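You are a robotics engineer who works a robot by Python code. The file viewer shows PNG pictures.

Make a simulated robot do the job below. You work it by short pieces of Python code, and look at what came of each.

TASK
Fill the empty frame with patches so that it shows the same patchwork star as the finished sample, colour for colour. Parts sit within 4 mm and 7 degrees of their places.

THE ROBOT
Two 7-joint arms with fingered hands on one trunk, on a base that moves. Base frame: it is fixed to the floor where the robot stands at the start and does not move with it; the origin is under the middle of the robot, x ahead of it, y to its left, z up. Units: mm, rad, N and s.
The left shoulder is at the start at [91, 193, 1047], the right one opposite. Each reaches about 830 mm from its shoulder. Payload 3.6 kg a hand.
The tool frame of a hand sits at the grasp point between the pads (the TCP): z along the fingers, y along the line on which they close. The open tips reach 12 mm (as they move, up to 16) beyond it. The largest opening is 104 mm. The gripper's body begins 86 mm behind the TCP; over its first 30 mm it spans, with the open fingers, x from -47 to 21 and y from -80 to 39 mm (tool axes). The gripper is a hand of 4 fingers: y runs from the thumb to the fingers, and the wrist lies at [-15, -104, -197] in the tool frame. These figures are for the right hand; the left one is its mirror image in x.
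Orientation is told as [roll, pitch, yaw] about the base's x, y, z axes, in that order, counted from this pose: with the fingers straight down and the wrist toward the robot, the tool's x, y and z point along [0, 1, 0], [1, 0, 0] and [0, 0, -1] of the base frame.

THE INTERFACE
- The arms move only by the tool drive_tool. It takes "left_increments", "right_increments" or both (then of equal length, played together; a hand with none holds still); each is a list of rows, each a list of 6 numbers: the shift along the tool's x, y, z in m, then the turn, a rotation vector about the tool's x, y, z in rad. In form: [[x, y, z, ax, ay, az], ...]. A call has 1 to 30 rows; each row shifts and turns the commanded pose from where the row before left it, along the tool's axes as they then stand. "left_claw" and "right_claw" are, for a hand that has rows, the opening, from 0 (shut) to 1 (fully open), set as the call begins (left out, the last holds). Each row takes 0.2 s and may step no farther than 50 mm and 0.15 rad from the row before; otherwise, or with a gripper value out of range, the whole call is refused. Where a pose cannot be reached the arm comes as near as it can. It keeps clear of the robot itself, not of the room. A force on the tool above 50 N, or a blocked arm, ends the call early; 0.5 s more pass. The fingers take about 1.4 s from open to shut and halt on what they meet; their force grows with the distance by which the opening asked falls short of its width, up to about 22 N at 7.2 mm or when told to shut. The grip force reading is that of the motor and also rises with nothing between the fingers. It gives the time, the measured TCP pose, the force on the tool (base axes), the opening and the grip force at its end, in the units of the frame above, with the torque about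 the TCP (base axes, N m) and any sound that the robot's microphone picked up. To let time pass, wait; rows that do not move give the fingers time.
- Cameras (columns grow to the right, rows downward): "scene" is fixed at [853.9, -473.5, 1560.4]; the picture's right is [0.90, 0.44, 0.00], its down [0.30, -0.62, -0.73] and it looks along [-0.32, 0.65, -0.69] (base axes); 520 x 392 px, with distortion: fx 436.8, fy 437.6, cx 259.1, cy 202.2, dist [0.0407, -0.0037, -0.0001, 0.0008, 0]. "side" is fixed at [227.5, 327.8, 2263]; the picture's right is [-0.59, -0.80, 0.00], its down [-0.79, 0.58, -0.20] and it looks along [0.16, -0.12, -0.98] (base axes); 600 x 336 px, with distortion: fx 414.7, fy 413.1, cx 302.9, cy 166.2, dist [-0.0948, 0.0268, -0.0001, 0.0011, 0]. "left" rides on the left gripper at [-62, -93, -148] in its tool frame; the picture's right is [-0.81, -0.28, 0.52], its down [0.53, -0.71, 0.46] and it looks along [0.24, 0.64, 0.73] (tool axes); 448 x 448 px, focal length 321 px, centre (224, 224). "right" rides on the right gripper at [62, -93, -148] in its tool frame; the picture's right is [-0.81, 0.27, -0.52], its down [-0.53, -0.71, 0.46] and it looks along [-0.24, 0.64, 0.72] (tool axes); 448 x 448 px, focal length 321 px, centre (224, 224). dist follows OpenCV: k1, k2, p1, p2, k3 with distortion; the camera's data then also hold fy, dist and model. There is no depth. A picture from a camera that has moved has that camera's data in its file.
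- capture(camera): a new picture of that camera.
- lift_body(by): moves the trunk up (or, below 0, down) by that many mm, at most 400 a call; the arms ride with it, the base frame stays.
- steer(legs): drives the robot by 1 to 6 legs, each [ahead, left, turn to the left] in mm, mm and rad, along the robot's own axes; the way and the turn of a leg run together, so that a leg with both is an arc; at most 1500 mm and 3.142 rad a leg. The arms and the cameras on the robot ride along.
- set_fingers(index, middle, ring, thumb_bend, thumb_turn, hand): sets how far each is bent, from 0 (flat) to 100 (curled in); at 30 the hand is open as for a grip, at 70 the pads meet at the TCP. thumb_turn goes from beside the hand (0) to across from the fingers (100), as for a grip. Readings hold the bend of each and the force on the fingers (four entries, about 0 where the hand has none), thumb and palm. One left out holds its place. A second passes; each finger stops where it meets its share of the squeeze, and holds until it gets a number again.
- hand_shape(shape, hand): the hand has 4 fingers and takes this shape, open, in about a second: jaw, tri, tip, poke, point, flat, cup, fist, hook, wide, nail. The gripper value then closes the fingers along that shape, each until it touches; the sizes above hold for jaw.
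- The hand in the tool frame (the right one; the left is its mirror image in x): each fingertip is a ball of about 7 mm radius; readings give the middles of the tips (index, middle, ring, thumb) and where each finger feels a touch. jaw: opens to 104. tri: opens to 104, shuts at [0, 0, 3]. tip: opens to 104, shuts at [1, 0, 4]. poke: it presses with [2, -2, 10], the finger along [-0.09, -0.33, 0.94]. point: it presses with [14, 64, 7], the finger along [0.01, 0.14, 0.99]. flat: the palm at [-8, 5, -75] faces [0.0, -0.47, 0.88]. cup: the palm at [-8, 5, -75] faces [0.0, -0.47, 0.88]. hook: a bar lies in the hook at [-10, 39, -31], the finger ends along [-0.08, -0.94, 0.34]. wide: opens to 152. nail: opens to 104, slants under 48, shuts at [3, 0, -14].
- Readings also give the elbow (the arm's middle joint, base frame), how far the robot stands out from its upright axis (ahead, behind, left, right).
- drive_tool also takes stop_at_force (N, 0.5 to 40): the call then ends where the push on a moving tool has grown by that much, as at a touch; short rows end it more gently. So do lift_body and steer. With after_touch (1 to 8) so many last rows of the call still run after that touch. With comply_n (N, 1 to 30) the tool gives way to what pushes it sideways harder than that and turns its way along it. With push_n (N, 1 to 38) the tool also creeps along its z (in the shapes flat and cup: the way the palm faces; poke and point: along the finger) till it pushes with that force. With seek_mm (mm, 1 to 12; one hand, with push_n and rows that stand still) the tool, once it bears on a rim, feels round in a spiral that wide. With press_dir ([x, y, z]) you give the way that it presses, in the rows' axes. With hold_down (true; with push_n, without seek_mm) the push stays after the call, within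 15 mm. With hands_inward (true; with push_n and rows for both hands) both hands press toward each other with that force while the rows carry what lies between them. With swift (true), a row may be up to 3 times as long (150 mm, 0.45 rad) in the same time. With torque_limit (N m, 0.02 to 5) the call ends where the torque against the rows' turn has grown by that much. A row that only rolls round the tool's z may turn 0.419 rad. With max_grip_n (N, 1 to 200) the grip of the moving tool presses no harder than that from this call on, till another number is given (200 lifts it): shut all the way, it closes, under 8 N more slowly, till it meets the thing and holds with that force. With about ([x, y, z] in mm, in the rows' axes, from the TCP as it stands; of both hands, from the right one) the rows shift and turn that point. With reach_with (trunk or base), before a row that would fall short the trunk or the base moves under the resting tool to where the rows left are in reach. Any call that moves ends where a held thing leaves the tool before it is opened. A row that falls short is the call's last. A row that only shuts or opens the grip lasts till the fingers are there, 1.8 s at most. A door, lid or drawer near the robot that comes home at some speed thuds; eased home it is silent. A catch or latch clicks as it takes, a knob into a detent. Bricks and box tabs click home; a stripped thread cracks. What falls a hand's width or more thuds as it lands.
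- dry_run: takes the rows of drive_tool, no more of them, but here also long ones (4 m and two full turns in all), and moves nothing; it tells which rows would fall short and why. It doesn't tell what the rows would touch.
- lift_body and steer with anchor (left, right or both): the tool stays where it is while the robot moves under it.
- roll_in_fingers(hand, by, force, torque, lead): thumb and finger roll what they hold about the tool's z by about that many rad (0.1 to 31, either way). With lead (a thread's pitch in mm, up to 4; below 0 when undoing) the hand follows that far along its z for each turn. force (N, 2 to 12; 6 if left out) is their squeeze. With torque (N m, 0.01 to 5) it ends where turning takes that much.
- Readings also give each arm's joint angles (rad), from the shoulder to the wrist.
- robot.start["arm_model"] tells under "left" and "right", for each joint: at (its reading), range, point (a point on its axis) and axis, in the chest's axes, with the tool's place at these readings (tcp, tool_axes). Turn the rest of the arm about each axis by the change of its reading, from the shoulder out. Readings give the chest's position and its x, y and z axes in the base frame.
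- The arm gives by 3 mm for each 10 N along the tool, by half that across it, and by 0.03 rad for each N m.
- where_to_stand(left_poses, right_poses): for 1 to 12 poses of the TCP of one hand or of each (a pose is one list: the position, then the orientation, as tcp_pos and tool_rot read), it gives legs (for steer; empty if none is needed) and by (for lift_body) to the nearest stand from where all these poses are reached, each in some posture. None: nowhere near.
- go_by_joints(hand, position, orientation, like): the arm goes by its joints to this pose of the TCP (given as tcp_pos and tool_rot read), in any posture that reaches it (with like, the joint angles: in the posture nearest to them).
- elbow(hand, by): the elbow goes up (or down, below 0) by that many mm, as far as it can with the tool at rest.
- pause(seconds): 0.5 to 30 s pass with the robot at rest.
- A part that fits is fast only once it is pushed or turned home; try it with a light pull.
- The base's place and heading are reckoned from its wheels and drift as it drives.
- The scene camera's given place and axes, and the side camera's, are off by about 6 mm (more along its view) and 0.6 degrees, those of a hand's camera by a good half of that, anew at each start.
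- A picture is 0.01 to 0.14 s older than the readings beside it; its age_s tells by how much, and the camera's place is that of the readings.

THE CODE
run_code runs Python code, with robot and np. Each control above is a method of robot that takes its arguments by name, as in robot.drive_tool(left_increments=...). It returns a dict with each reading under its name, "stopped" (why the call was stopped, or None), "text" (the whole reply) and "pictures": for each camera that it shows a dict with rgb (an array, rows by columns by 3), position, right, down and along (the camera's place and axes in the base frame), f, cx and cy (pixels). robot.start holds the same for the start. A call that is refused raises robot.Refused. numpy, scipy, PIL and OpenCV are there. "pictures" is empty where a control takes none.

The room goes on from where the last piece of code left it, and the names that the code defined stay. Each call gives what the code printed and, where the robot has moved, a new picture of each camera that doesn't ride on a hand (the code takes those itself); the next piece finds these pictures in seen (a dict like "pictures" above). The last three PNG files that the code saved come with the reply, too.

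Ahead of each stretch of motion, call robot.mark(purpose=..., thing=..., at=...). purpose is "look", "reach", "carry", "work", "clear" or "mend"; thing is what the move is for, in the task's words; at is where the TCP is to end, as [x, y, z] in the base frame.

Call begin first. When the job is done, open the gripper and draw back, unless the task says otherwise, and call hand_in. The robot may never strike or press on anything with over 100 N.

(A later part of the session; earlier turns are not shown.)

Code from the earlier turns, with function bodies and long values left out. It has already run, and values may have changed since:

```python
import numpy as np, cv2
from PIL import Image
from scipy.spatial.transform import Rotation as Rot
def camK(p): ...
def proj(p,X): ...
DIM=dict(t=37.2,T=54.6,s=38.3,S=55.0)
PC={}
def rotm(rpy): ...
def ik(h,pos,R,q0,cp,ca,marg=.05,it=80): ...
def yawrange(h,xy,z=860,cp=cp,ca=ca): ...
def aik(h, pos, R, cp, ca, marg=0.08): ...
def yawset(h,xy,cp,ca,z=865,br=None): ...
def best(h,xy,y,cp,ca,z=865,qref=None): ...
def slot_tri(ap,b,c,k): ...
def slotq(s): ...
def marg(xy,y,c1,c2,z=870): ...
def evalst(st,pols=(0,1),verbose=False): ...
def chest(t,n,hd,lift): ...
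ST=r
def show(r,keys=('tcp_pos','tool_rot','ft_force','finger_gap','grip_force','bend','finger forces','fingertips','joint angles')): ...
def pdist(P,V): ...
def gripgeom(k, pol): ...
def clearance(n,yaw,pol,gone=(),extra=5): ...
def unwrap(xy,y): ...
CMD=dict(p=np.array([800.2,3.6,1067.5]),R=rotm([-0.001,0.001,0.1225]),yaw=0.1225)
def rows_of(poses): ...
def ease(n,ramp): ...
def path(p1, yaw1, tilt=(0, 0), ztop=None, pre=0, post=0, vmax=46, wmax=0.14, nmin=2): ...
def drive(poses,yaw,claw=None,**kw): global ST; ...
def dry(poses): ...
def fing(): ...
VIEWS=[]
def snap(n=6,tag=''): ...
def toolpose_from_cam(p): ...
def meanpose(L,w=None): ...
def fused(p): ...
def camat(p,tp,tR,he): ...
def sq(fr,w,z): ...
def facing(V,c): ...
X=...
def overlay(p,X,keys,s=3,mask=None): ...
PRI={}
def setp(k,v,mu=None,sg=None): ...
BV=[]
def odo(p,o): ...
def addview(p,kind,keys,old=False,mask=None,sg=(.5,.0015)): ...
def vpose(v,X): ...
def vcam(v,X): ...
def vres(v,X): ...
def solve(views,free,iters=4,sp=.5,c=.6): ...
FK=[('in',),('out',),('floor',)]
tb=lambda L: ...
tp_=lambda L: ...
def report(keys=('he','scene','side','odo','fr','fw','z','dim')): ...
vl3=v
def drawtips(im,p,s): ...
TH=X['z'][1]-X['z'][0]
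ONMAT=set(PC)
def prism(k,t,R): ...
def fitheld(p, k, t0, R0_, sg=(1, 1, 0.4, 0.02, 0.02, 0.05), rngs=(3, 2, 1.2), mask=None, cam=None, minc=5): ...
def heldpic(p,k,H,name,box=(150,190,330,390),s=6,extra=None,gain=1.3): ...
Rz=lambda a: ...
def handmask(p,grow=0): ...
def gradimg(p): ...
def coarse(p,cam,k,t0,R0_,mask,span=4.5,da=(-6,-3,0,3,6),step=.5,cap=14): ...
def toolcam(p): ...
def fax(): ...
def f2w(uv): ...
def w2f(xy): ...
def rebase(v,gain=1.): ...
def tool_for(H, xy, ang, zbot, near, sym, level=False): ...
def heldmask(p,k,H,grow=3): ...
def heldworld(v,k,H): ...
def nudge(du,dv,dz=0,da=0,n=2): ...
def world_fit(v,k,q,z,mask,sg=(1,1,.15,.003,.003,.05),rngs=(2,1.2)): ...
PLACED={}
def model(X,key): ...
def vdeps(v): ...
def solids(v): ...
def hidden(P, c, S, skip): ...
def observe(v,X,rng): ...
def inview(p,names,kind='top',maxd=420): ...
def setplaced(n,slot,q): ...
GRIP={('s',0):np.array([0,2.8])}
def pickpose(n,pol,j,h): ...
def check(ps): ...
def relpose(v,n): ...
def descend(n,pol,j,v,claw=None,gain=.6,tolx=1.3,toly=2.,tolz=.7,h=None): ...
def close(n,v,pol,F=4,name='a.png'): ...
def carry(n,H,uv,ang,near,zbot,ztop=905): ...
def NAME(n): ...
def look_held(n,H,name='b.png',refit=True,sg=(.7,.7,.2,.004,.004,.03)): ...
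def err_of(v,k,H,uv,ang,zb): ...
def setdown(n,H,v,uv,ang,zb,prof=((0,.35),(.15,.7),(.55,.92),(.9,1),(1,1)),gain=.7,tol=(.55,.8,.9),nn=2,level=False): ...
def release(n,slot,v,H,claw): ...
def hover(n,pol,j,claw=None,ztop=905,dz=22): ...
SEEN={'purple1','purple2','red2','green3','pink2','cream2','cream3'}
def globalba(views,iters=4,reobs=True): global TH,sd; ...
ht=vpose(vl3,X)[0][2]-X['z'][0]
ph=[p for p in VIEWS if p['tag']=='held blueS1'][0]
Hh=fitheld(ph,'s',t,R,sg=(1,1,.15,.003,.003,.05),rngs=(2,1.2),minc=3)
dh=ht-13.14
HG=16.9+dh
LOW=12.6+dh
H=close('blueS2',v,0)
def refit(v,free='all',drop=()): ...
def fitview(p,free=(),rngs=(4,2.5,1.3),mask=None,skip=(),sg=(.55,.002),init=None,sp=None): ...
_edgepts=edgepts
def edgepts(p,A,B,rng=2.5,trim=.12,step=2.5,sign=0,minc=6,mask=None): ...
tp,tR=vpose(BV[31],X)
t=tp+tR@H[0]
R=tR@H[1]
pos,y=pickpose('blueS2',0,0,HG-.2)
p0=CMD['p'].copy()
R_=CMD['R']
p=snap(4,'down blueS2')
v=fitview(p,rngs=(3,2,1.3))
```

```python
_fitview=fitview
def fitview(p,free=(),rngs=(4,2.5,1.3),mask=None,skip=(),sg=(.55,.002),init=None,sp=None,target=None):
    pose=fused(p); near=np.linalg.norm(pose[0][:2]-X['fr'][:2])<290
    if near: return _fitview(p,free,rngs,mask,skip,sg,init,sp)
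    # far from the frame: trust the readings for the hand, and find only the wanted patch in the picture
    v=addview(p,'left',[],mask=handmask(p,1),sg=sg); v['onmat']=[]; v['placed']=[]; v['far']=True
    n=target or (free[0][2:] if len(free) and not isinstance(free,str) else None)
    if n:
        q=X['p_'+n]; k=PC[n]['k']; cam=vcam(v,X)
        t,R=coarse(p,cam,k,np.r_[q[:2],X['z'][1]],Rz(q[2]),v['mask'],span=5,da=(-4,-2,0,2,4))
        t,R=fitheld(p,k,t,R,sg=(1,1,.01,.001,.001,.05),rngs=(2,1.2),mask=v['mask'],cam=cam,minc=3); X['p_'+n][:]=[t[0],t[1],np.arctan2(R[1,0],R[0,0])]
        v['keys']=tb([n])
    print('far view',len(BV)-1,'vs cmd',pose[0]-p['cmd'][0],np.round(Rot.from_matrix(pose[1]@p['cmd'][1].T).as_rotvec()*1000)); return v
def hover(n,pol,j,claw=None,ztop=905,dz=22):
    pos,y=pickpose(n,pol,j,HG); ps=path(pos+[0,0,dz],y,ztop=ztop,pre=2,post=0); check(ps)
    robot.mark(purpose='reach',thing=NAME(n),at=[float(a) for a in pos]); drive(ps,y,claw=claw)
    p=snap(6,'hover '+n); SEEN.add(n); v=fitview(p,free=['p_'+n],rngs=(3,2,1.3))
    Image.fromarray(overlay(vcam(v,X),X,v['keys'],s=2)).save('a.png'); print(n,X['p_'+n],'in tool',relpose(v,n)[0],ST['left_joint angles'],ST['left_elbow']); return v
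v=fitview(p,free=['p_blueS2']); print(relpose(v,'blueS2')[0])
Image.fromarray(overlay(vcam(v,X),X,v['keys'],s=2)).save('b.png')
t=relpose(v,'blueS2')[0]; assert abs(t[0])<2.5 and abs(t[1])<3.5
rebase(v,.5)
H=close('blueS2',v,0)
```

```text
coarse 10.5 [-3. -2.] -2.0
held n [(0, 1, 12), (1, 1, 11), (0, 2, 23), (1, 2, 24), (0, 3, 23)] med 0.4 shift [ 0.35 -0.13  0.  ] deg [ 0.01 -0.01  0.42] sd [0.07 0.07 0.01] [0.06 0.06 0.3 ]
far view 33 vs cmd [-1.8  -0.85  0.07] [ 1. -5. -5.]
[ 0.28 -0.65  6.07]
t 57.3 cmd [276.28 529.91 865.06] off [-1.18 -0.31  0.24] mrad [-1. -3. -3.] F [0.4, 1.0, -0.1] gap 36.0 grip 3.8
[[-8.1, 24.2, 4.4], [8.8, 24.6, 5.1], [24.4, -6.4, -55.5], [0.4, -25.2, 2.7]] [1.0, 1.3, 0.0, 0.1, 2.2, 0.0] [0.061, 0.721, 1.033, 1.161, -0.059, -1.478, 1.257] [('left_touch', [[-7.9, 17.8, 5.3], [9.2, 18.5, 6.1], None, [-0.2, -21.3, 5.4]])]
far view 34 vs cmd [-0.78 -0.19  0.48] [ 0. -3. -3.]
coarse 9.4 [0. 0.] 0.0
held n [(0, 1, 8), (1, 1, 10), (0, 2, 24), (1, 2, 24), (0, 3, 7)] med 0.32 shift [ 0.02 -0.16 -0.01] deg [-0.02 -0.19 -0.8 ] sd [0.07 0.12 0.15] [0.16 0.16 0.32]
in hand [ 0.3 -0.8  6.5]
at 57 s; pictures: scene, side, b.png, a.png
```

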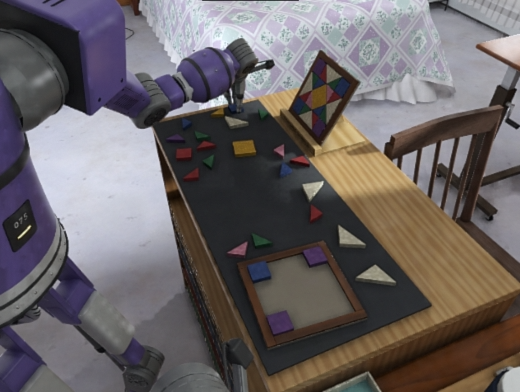

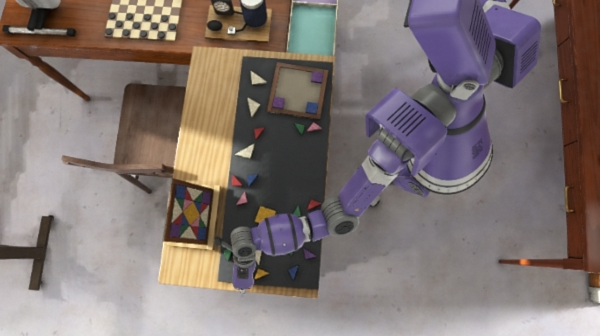

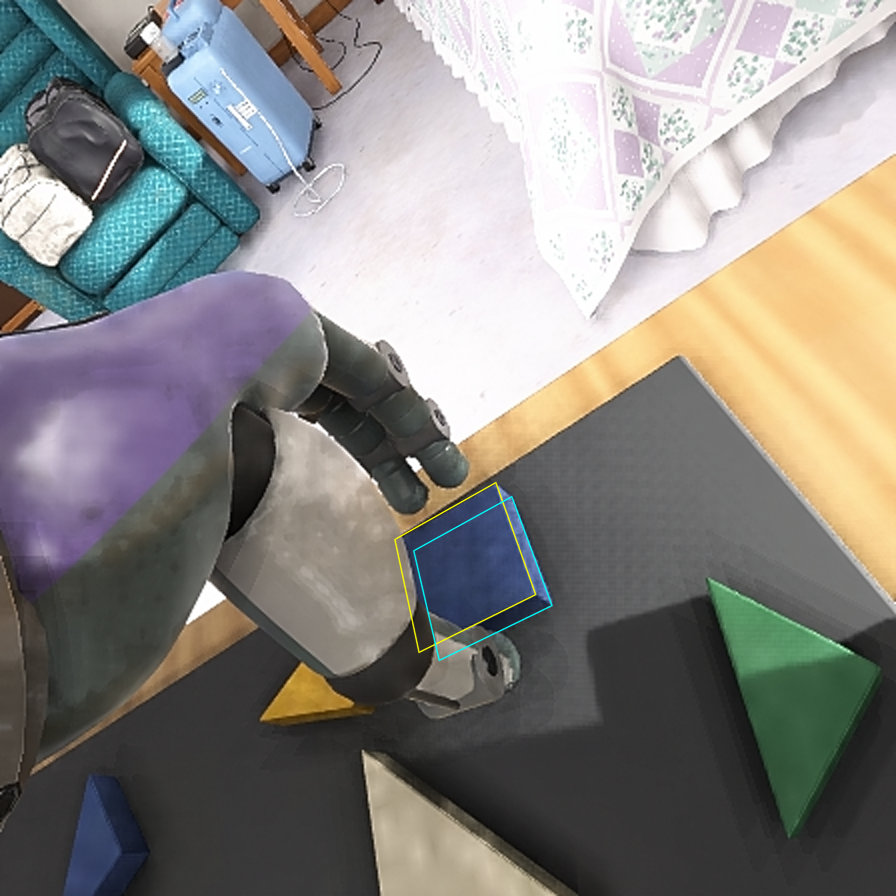

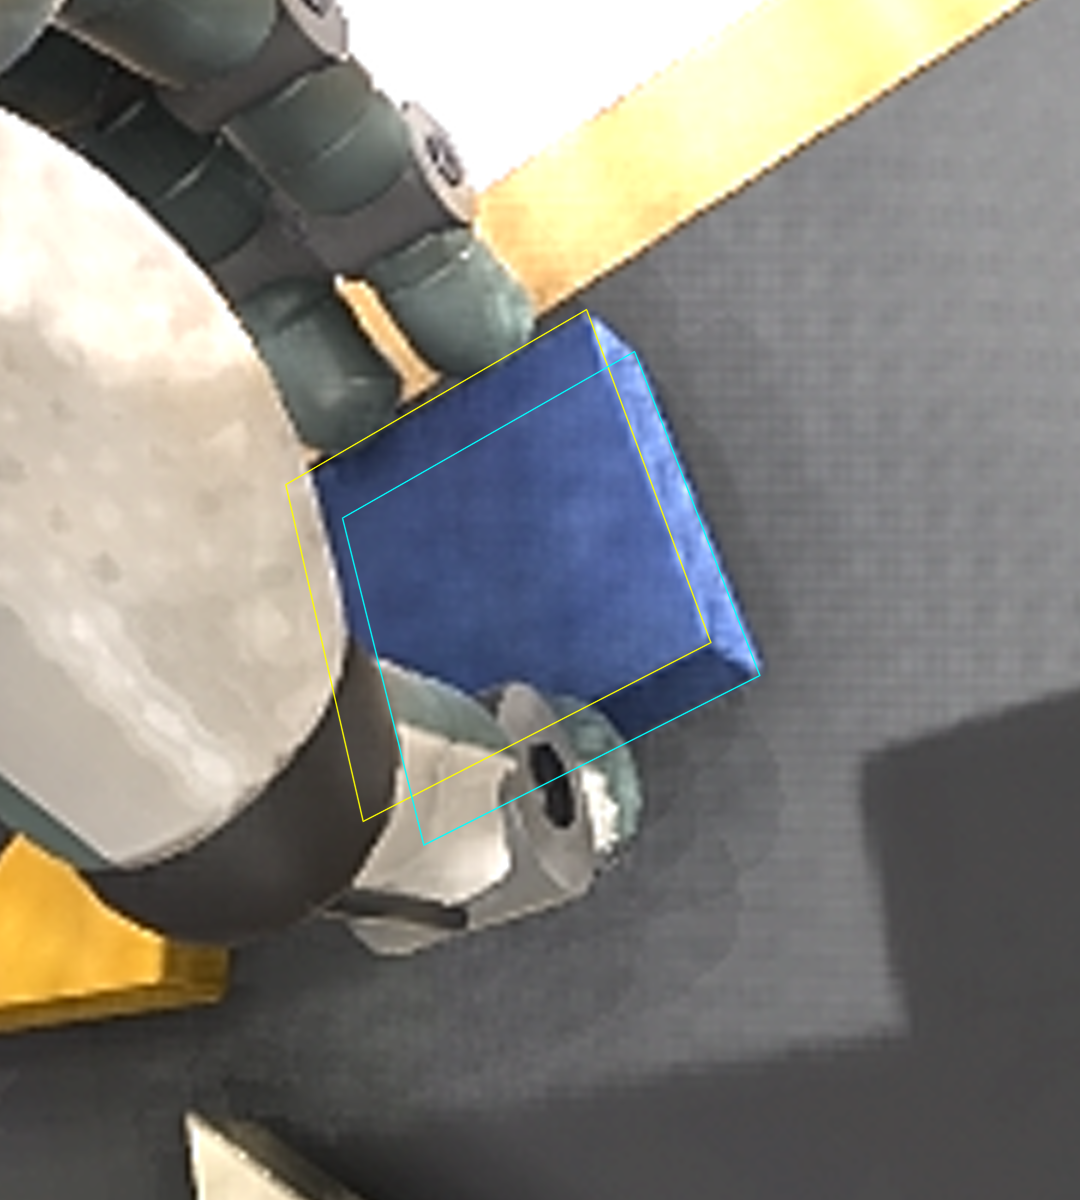

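```python
robot.mark(purpose='carry',thing='blue square patch',at=[782,0,881])
def liftcheck(n,H,hs=(2,6,12,16)):
    p0=CMD['p'].copy(); drive([(p0+[0,0,h],CMD['R']) for h in hs],CMD['yaw']); fing()
    p=snap(4,'lift '+n); H2=fitheld(p,PC[n]['k'],*H,sg=(.7,.7,.5,.02,.02,.03),rngs=(2,1.2),minc=3); heldpic(p,PC[n]['k'],H,'c.png'); return H2
H2=liftcheck('blueS2',H)
```

```text
STOPPED stopped in row 4 (left hand): the held thing left the tool; the commanded pose is now the measured one
t 58.6 cmd [276.28 529.91 881.06] off [ 1.12 -1.01 -4.16] mrad [-1. -3. -3.] F [0.8, -0.3, -0.1] gap 20.2 grip 0.0
[[-9.2, 18.3, 4.2], [7.8, 18.1, 4.4], [25.1, -7.1, -55.1], [0.0, -17.2, 2.5]] [0.1, 0.0, 0.0, 0.0, 0.0, 0.1] [0.056, 0.728, 1.044, 1.189, -0.058, -1.51, 1.244] []
held n [(0, 1, 4), (1, 1, 13), (0, 2, 21), (1, 2, 24), (0, 3, 2)] med 0.26 shift [ 0.01 -0.   -0.11] deg [ 0.27 -0.76 -1.84] sd [0.13 0.23 0.44] [0.62 0.54 0.35]
at 59 s; pictures: scene, side, c.png
```

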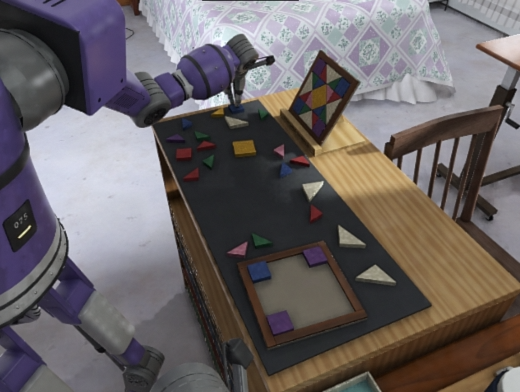

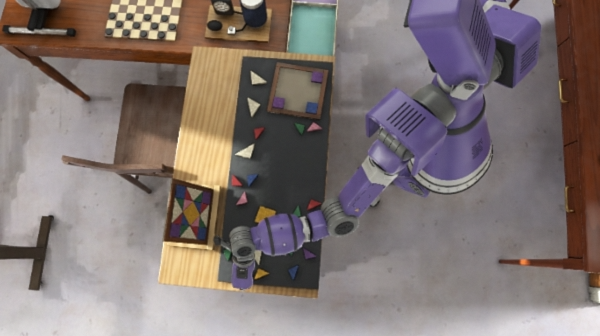

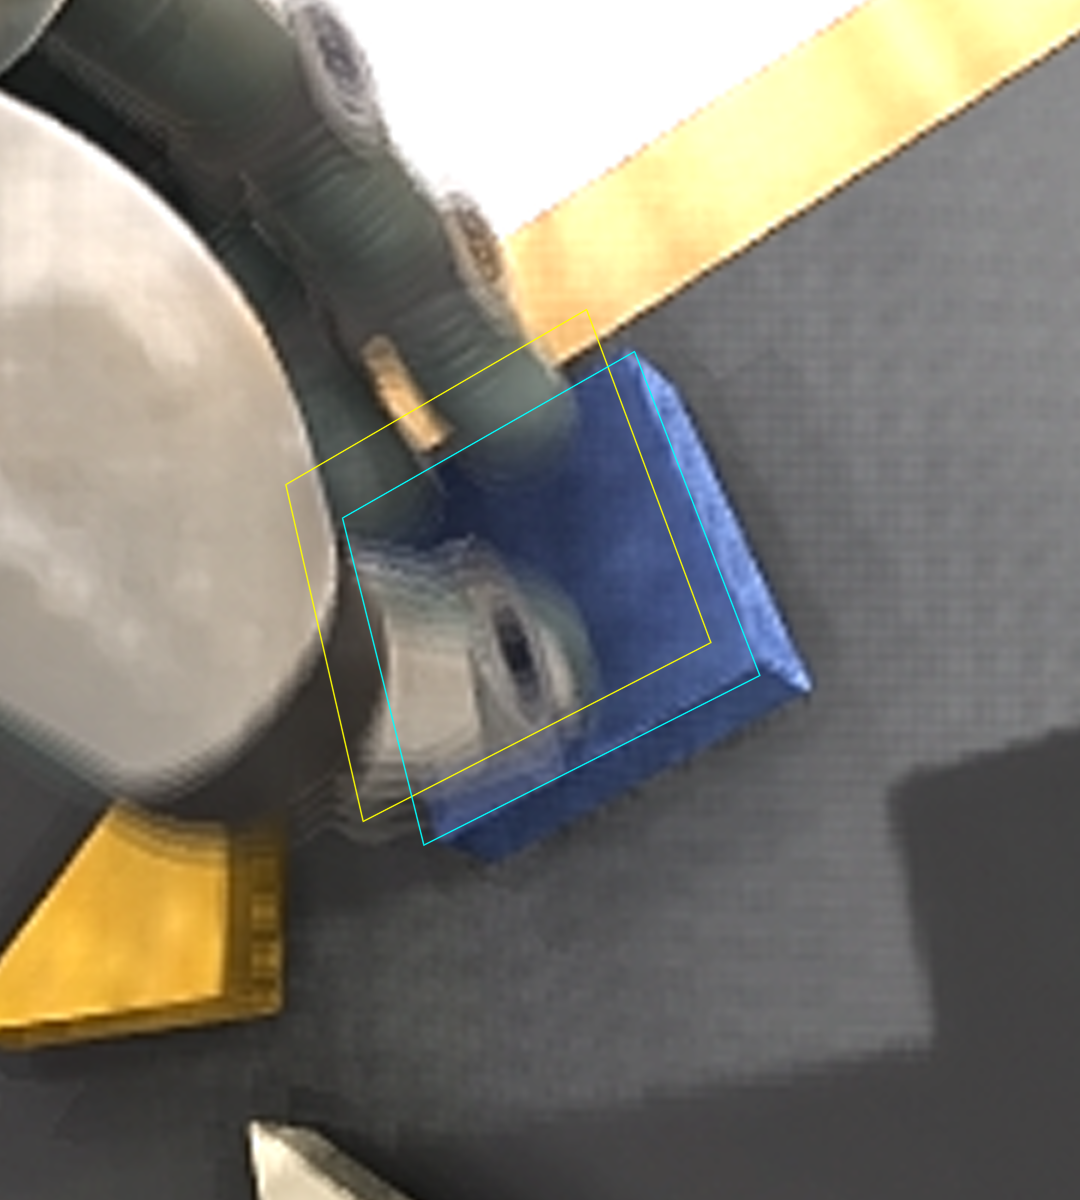

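```python
HG=15.6
robot.mark(purpose='mend',thing='blue square patch',at=[277,530,864])
CMD['p']=np.array(ST['left_tcp_pos']); CMD['R']=rotm(ST['left_tool_rot'])
drive([(CMD['p'],CMD['R'])],CMD['yaw'],claw=.47)
ONMAT.add('blueS2'); p=snap(4,'hover blueS2'); v=fitview(p,free=['p_blueS2']); print(relpose(v,'blueS2')[0])
Image.fromarray(overlay(vcam(v,X),X,v['keys'],s=2)).save('b.png')
v=descend('blueS2',0,0,v,gain=.5)
H=close('blueS2',v,0)
```

```text
t 60.3 cmd [277.4 528.9 876.9] off [0.1 0.  0. ] mrad [0. 0. 0.] F [-0.3, 0.1, -0.5] gap 47.0 grip 0.1
coarse 10.4 [1.5 0. ] 2.0
held n [(0, 0, 8), (0, 1, 12), (1, 1, 13), (0, 2, 23), (1, 2, 23), (0, 3, 23)] med 0.27 shift [ 0.62  0.11 -0.  ] deg [ 0.01 -0.02  1.25] sd [0.06 0.06 0.01] [0.06 0.06 0.25]
far view 35 vs cmd [0.09 0.31 0.18] [ 2. -0. -0.]
[-0.   -0.37 18.05]
t 61.6 cmd [277.01 529.26 863.61] off [ 0.49  1.74 -1.91] mrad [-3. -3.  2.] F [0.3, -0.5, 0.8] gap 47.0 grip 0.2
coarse 10.3 [0.5 0. ] 0.0
held n [(0, 1, 14), (1, 1, 11), (0, 2, 24), (1, 2, 24), (0, 3, 21)] med 0.35 shift [ 0.09  0.26 -0.  ] deg [-0.   -0.04  0.48] sd [0.06 0.06 0.01] [0.06 0.06 0.27]
far view 36 vs cmd [ 0.55  1.5  -1.9 ] [-1. -3.  1.]
  patch in tool [ 0.59 -1.65  2.69] err [ 0.91 -0.84 -1.9 ] [0.2, 0.0, 0.0, 0.1, 0.0, 0.1]
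t 62.3 cmd [277.03 528.15 865.32] off [ 0.87  0.85 -1.72] mrad [-3. -3.  2.] F [0.0, -0.7, 0.2] gap 47.0 grip 0.1
coarse 10.6 [ 0.  -0.5] 0.0
held n [(0, 1, 14), (1, 1, 12), (0, 2, 24), (1, 2, 24), (0, 3, 23)] med 0.31 shift [0.27 0.46 0.  ] deg [ 0.03  0.01 -1.07] sd [0.06 0.06 0.01] [0.06 0.06 0.25]
far view 37 vs cmd [ 0.63  0.93 -1.48] [-1. -3.  2.]
  patch in tool [-0.75 -0.69  4.81] err [-0.44  0.13  0.23] [0.0, 0.1, 0.0, 0.0, 0.1, 0.0]
t 63.6 cmd [277.47 528.8  864.28] off [ 0.53  0.4  -0.68] mrad [-2. -1.  0.] F [0.2, -0.6, 0.6] gap 33.2 grip 3.7
[[-7.7, 24.8, 3.7], [8.1, 23.0, 4.6], [24.2, -7.2, -60.4], [-0.6, -26.3, 3.0]] [2.3, 2.2, 0.0, 0.1, 4.5, 0.0] [0.066, 0.719, 1.033, 1.155, -0.065, -1.473, 1.255] [('left_touch', [[-8.4, 19.4, 4.2], [8.2, 18.5, 3.9], None, [0.4, -19.2, 3.9]])]
far view 38 vs cmd [ 0.3   0.43 -0.51] [-0. -1.  0.]
coarse 9.1 [0.  0.5] 0.0
held n [(0, 1, 9), (1, 1, 11), (0, 2, 24), (1, 2, 24), (0, 3, 4)] med 0.33 shift [-0.13 -0.29  0.02] deg [-0.03 -0.2  -1.08] sd [0.07 0.12 0.15] [0.16 0.16 0.34]
in hand [-0.88 -0.48  4.77]
at 64 s; pictures: scene, side, b.png, a.png
```

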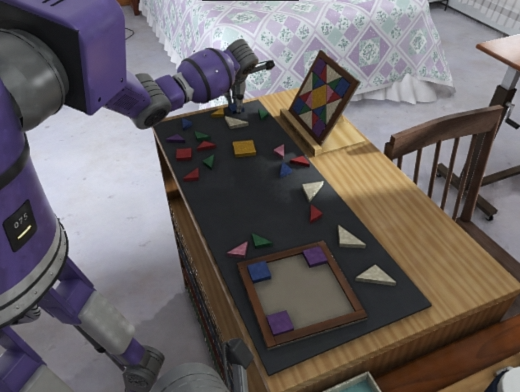

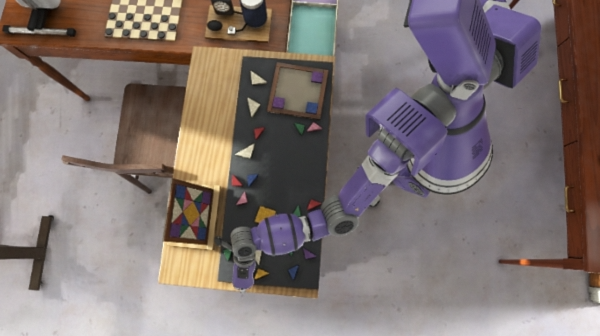

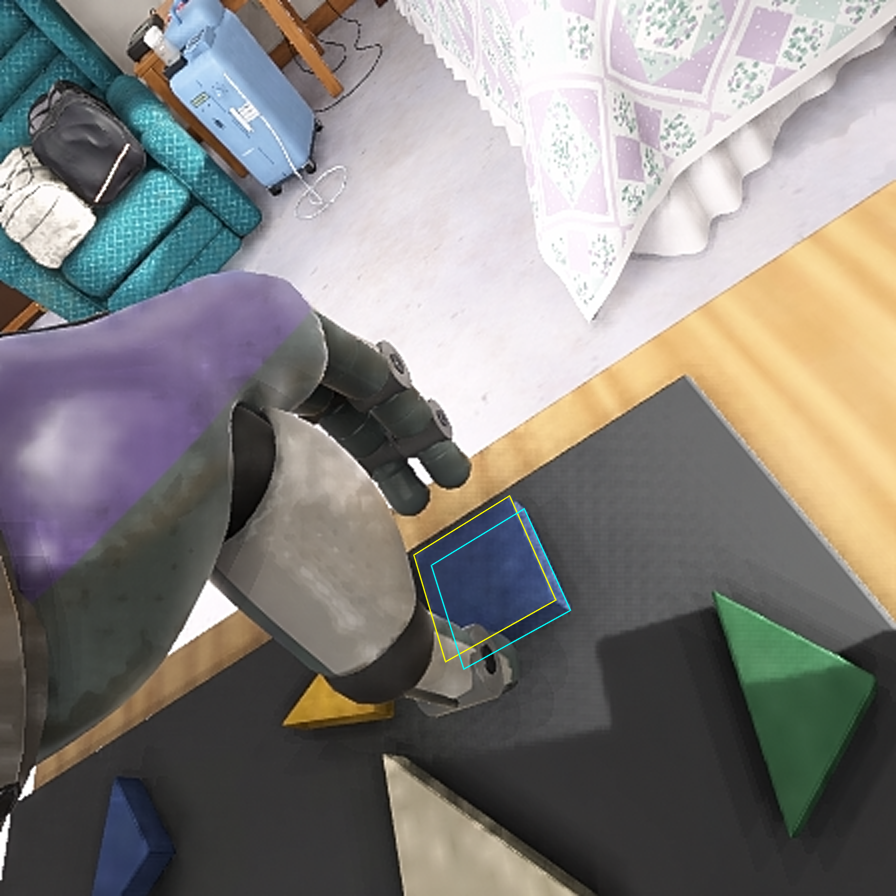

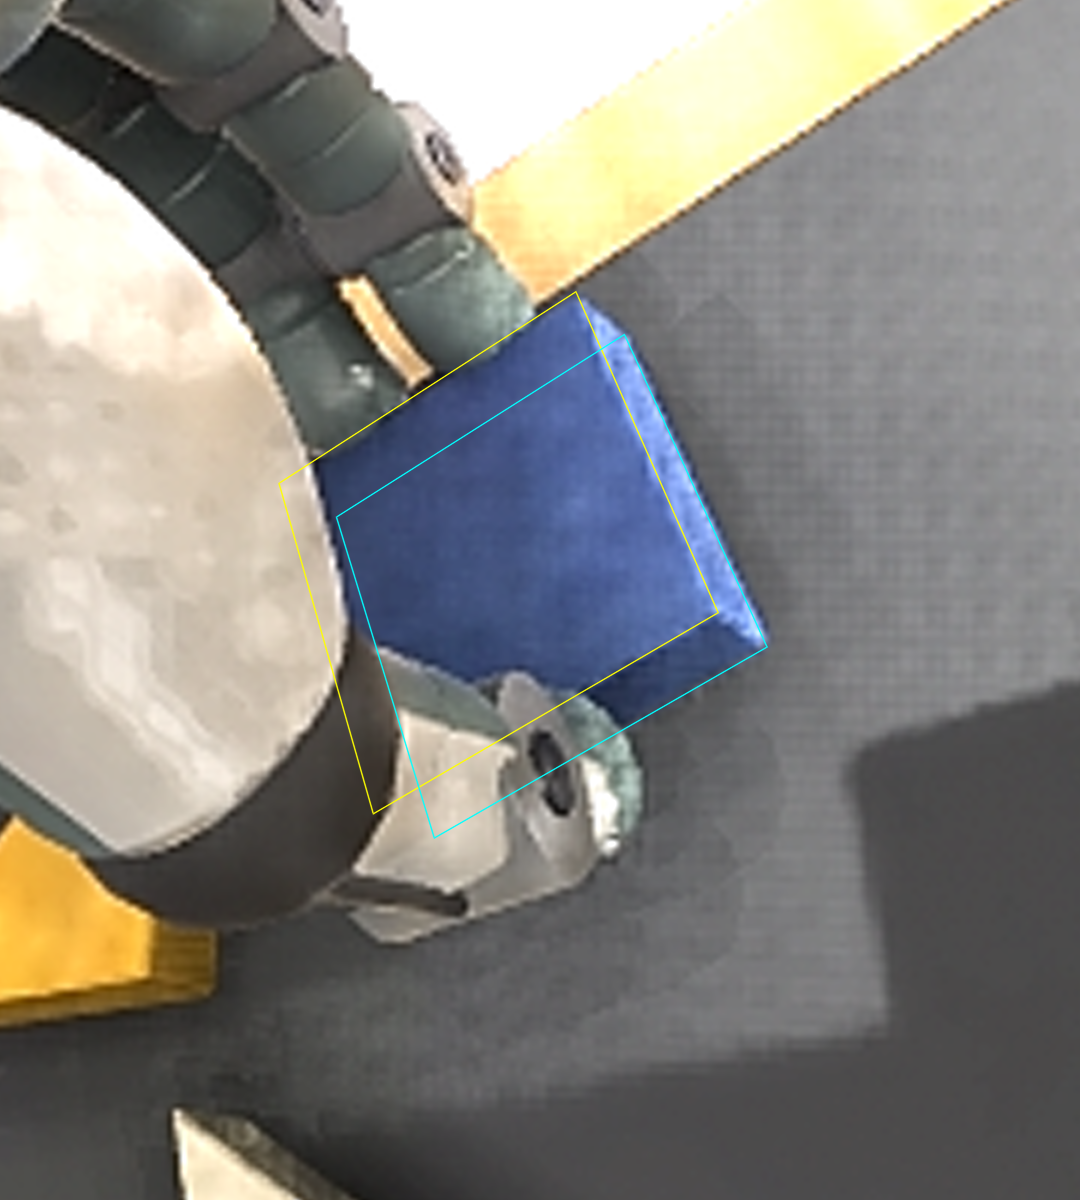

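```python
_drive=drive
def drive(poses,yaw,claw=None,**kw):
    r=_drive(poses,yaw,claw,**kw)
    if r['stopped']:
        CMD['p']=np.array(r['left_tcp_pos']); CMD['R']=rotm(r['left_tool_rot']); a=r['left_tool_rot'][2]; CMD['yaw']=unwrap(CMD['p'],a)
        raise RuntimeError(r['stopped'])
    return r
carry('blueS2',H,[59,59],0,44,X['z'][3]+5,ztop=908)
v,H=look_held('blueS2',H); print(ST['left_elbow'])
```

```text
t 68.3 cmd [781.87  -0.2  880.11] off [-2.47  0.3  -3.11] mrad [ 1. -1.  1.] F [0.0, 0.2, -0.6] gap 34.8 grip 4.0
[[-9.4, 24.2, 3.7], [8.4, 24.4, 3.9], [24.7, -6.1, -62.7], [1.0, -26.4, 3.0]] [2.0, 2.5, 0.0, 0.1, 4.4, 0.1] [0.658, 0.218, -0.445, 1.712, -0.211, -1.632, 1.012] [('left_touch', [[-9.4, 19.3, 4.1], [7.6, 19.6, 3.8], None, [0.7, -20.7, 3.7]])]
view 39 n 171 med 0.16 dev [ 1.34 -0.75  0.69] [ 1.2 -0.   1.5] sd [0.13 0.25 0.29] vs cmd [-0.07 -1.01 -1.79] [ 3. -3.  2.]
held n [(0, 1, 10), (1, 1, 11), (0, 2, 24), (1, 2, 24), (0, 3, 4)] med 0.25 shift [-0.05  0.32  0.05] deg [0.25 0.3  1.3 ] sd [0.07 0.13 0.2 ] [0.21 0.21 0.27]
held: uv [59.67 58.59] ang -1.18 underside over floor [8.5  8.39 8.28 8.38] tcp over floor 24.22
[432.3, 32.8, 995.7]
at 68 s; pictures: scene, side, b.png
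```

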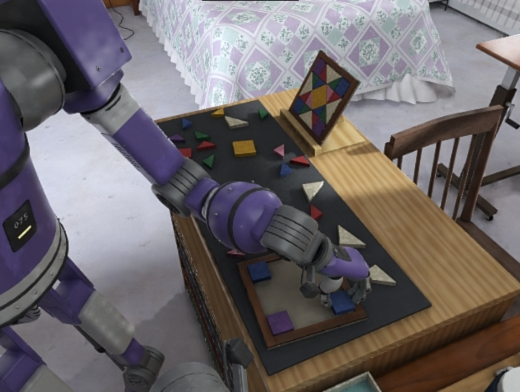

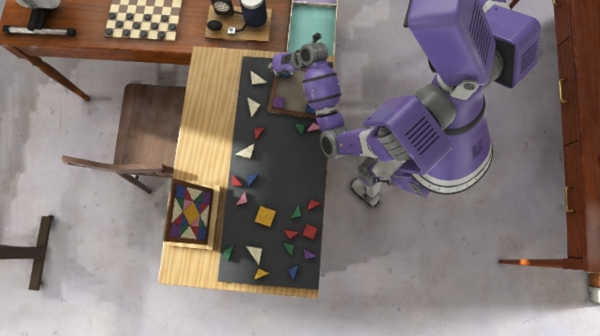

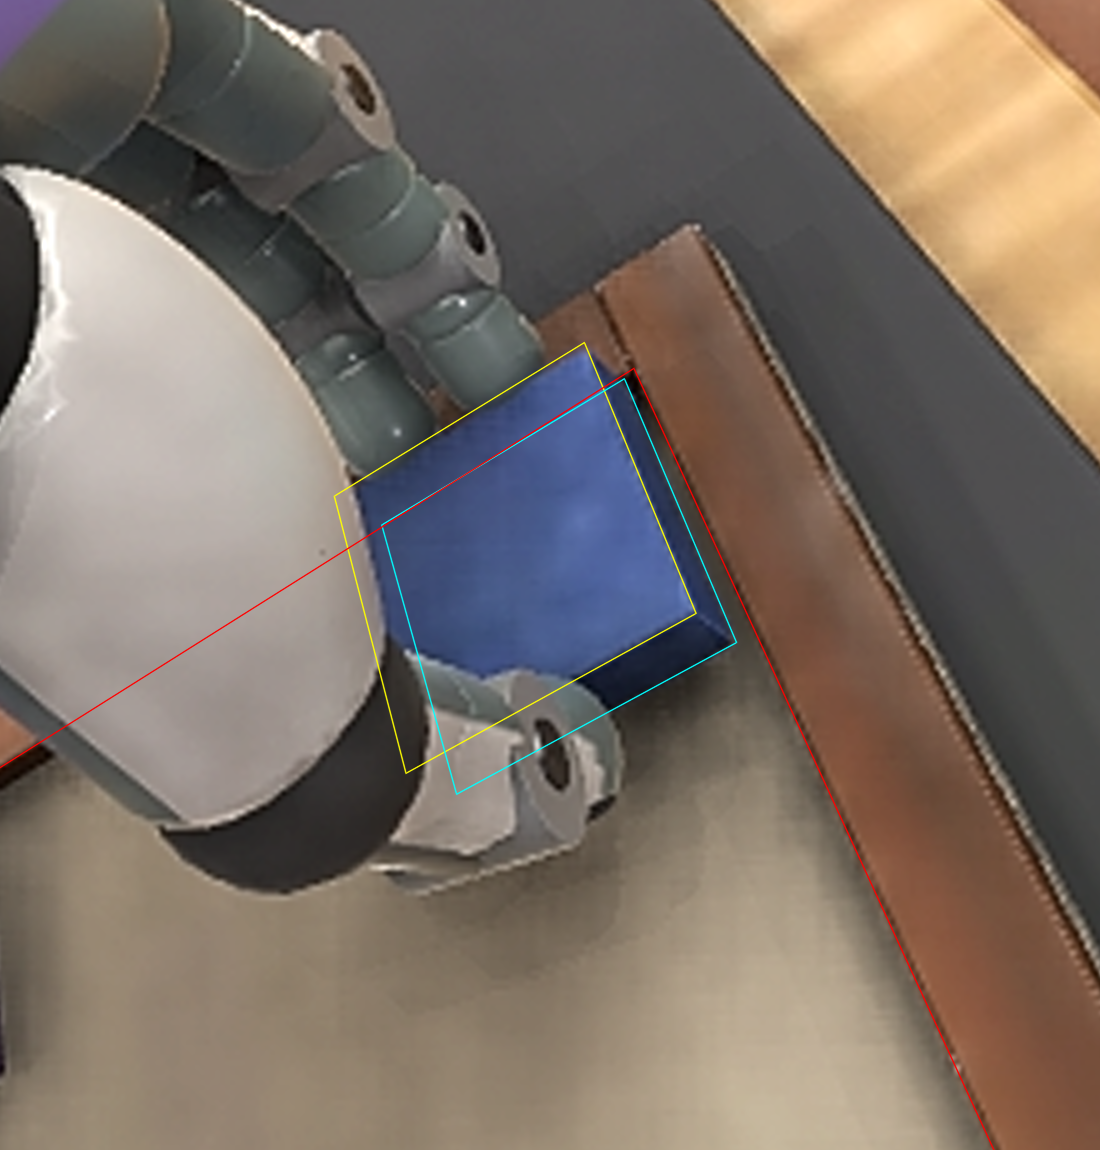

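```python
def zb_for(H,obst,m=.4): return obst+LOW+m-(H[0][2]+TH)
print(zb_for(H,5.2))
v,H=setdown('blueS2',H,v,[60.5,60.5],0,zb_for(H,5.2),gain=.6)
```

```text
2.6754110356382768
t 69.4 cmd [783.76  -0.44 872.61] off [-2.26  1.74 -0.81] mrad [-1.  2. -9.] F [-0.1, 0.4, 1.6] gap 34.8 grip 4.5
view 40 n 166 med 0.2 dev [ 0.77 -0.47 -0.81] [-0.7 -2.3  1.2] sd [0.13 0.26 0.29] vs cmd [-0.94  0.88 -0.88] [-1. -0. -8.]
held: uv [59.21 60.42] ang -0.43 underside over floor [1.81 1.87 1.79 1.73] tcp over floor 17.63
  err [1.28 0.08 0.88 0.43] [3.8, 2.4, 0.0, 0.0, 4.6, 0.0] [[-10.0, 21.8, 8.5], [8.5, 19.4, 3.5], None, [-0.2, -20.0, 3.5]]
t 70.3 cmd [784.61  -1.22 873.31] off [-0.91 -0.58 -1.11] mrad [ 2.  4. -6.] F [-0.5, 1.8, -0.7] gap 35.2 grip 4.1
view 41 n 159 med 0.14 dev [ 0.58 -0.8   0.31] [ 0.6 -0.4  1.8] sd [0.13 0.26 0.29] vs cmd [-0.45 -1.01 -0.98] [ 2.  2. -3.]
held: uv [62.01 59.54] ang 0.21 underside over floor [2.5  2.53 2.3  2.27] tcp over floor 18.23
  err [-1.53  0.95  0.28 -0.21] [1.9, 3.3, 0.0, 0.0, 4.4, 0.0] [[-9.4, 18.6, 4.1], [9.6, 19.0, 5.2], None, [0.4, -19.6, 3.9]]
t 71.1 cmd [784.27   0.36 873.54] off [-2.37 -0.66 -1.04] mrad [-1.  4. -2.] F [-2.2, 1.2, 0.5] gap 33.0 grip 3.9
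view 42 n 161 med 0.21 dev [ 0.48 -0.3  -1.19] [-1.5 -2.5  0.3] sd [0.13 0.26 0.29] vs cmd [-1.1  -0.56 -1.59] [-2. -1. -3.]
held: uv [59.94 60.23] ang 0.05 underside over floor [1.98 2.08 2.05 1.96] tcp over floor 17.84
  err [ 0.56  0.26  0.66 -0.05] [1.9, 2.2, 0.1, 0.1, 4.2, 0.1] [[-8.5, 18.4, 4.7], [8.8, 19.6, 3.8], None, [-0.1, -20.0, 4.6]]
at 71 s; pictures: scene, side, b.png
```

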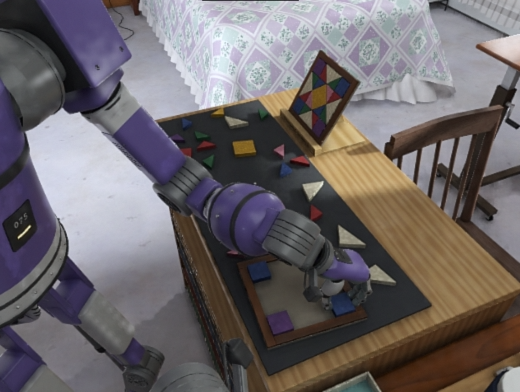

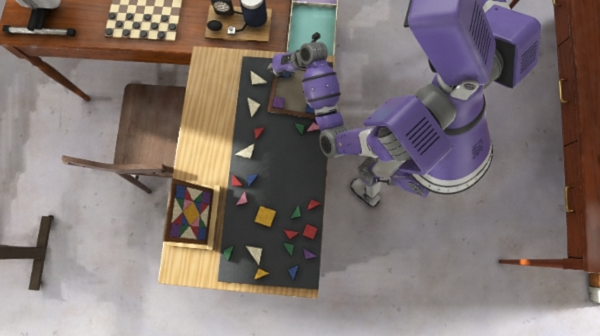

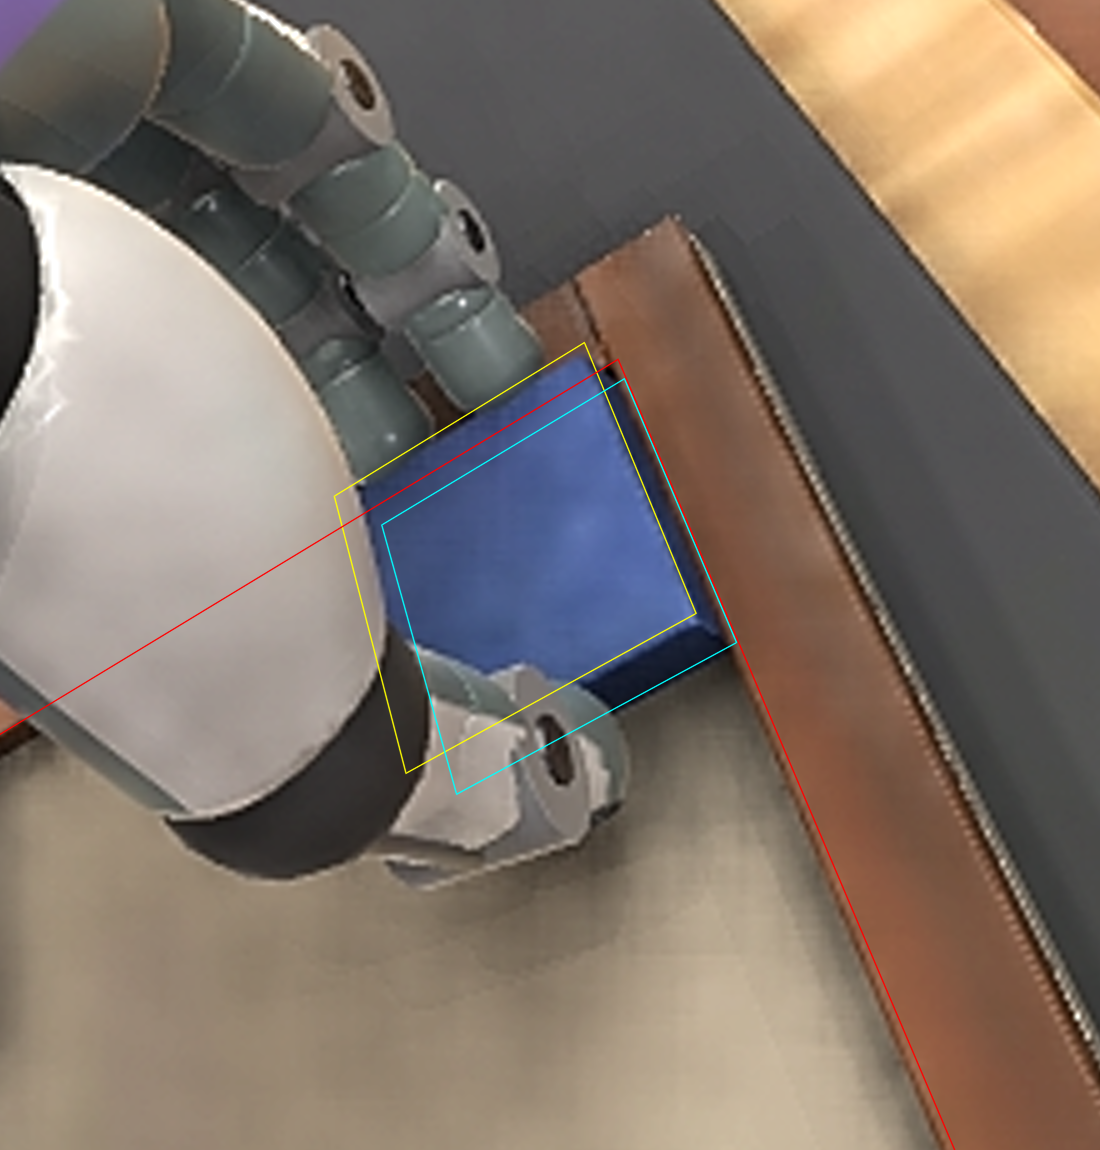

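```python
def samples(v):
    # visible model points with their image normals and expected polarity
    cam=vcam(v,X); K,d,R,c=camK(cam); S=solids(v); P_=[];N_=[];G_=[];W_=[]
    for key in v['keys']:
        V=model(X,key)
        if ((V-c)@R[2]).min()<40 and len(key)>1: continue
        f=facing(V,c)
        for e in range(len(V)):
            A,B=V[e],V[(e+1)%len(V)]; L=np.linalg.norm(B-A); ts=np.linspace(.06,.94,max(3,int(L/(2.5 if len(key)>1 else 3)))); P=A+(B-A)*ts[:,None]
            P=P[((P-c)@R[2])>50]
            if not len(P): continue
            U=proj(cam,P); T=proj(cam,P+(B-A)/L)-U; T/=np.linalg.norm(T,axis=1)[:,None]; N=np.c_[-T[:,1],T[:,0]]; wall=np.abs(((proj(cam,P-[0,0,1])-U)*N).sum(1)); ok=np.ones(len(P),bool); sign=0
            if key[0] in('bot','pbot'): ok&=(f[e]>0)&(wall>.4)
            if key[0]=='out': sign=-1
            if key[0]=='in': sign=1 if f[e]<0 else -1; ok&=(f[e]>0)|(wall>.4)
            if key[0]=='floor': sign=-1; ok&=f[e]<0
            ok&=((U>6)&(U<441)).all(1); Ui=np.clip(U.astype(int),0,447); ok&=~v['mask'][Ui[:,1],Ui[:,0]]
            if not ok.any(): continue
            ok&=~hidden(P,c,S,key[1] if len(key)>1 else None)
            if key[0] in('in','floor','pbot'):
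                for n,Wv in S:
                    if n in v.get('placed',[]) and(len(key)==1 or n!=key[1]): ok&=np.array([pdist(q_,Wv)>3.5 for q_ in P])
                if key[0]=='pbot': ok&=np.abs(w2f(P)).max(1)<70
            P_.append(P[ok]);N_.append(N[ok]);G_.append(np.full(ok.sum(),sign))
    return np.vstack(P_),np.vstack(N_),np.concatenate(G_)
def coarseview(v,span=3.,cap=16):
    P,N,G=samples(v); cam=vcam(v,X); gx,gy=gradimg(v['p']); D=np.arange(-span,span+.01,.3)
    OFF=np.array([(a,b,c) for a in D for b in D for c in(-1,-.33,.33,1)]); U=proj(cam,P[None]-OFF[:,None]).astype(np.float32)
    g=cv2.remap(gx,U[...,0],U[...,1],1)*N[None,:,0:1]+cv2.remap(gy,U[...,0],U[...,1],1)*N[None,:,1:2]
    m=np.linalg.norm(g,axis=2)*np.where(G[None]==0,1,(g.sum(2)*G[None])>0)
    sc_=(cap*np.tanh(m/cap)).mean(1)-.04*(OFF**2).sum(1); i=np.argmax(sc_); X[v['dk']][:3]+=OFF[i]; return OFF[i],round(float(sc_[i]),1)
def _fitview(p,free=(),rngs=None,mask=None,skip=(),sg=(.55,.002),init=None,sp=None):
    on=inview(p,[n for n in ONMAT if n not in skip and n in SEEN]); pl=[n for n in PLACED if n not in skip]
    v=addview(p,'left',FK+tb(on)+[(a,n) for n in pl for a in('ptop','pbot')],mask=handmask(p,2) if mask is None else mask,sg=sg); v['onmat']=on; v['placed']=pl
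    cs=coarseview(v); fr=[v['dk']]+list(free)
    for k_ in free:
        if k_.startswith('p_') and k_[2:] in on:
            q=X[k_]; t,R=coarse(p,vcam(v,X),PC[k_[2:]]['k'],np.r_[q[:2],X['z'][1]],Rz(q[2]),handmask(p,1),span=3,da=(-3,-1.5,0,1.5,3)); X[k_][:]=[t[0],t[1],np.arctan2(R[1,0],R[0,0])]
    for rng in (2,1.5,1.2):
        observe(v,X,rng); s=solve([v],fr,3,c=.6,sp=.7)
    r=vres(v,X); v['sd']=s
    print('view',len(BV)-1,cs,'n',len(r),'med',round(float(np.median(np.abs(r))),2),'p80',round(float(np.percentile(np.abs(r),80)),2),'dev',X[v['dk']][:3],np.round(X[v['dk']][3:]*1000,1),'sd',s[v['dk']][:3],'vs cmd',vpose(v,X)[0]-p['cmd'][0],np.round(Rot.from_matrix(vpose(v,X)[1]@p['cmd'][1].T).as_rotvec()*1000))
    return v
for i in (39,40,41,42):
    p=BV[i]['p']; v=fitview(p,mask=heldmask(p,'s',H)); heldworld(v,'s',H)
Image.fromarray(overlay(vcam(v,X),X,v['keys'],mask=v['mask'])).save('a.png')
```

```text
view 43 (array([ 1.5, -1.2,  1. ]), 12.1) n 171 med 0.14 p80 0.31 dev [ 1.36 -0.79  0.81] [ 1.1 -0.5  1.6] sd [0.11 0.23 0.27] vs cmd [-0.06 -1.05 -1.67] [ 3. -3.  2.]
held: uv [59.72 58.58] ang -1.18 underside over floor [8.61 8.49 8.39 8.51] tcp over floor 24.34
view 44 (array([ 1.5 , -2.4 ,  0.33]), 12.7) n 165 med 0.12 p80 0.26 dev [ 1.51 -1.73  0.1 ] [ 0.6 -1.3  3.1] sd [0.1  0.24 0.26] vs cmd [-0.2  -0.39  0.03] [ 0.  1. -6.]
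held: uv [60.61 60.07] ang -0.32 underside over floor [2.75 2.81 2.66 2.61] tcp over floor 18.54
view 45 (array([ 0.6 , -1.2 ,  0.33]), 13.2) n 159 med 0.14 p80 0.26 dev [ 0.59 -0.85  0.42] [ 0.4 -0.8  1.9] sd [0.1  0.24 0.27] vs cmd [-0.45 -1.06 -0.86] [ 2.  1. -3.]
held: uv [62.05 59.51] ang 0.21 underside over floor [2.61 2.63 2.42 2.39] tcp over floor 18.35
view 46 (array([ 1.2 , -2.1 , -0.33]), 13.1) n 164 med 0.12 p80 0.26 dev [ 1.22 -1.59 -0.33] [ 0.1 -1.3  2. ] sd [0.1  0.24 0.27] vs cmd [-0.36 -1.85 -0.72] [-1.  1. -1.]
held: uv [61.35 59.86] ang 0.15 underside over floor [2.89 2.97 2.87 2.78] tcp over floor 18.71
at 71 s; pictures: a.png
```

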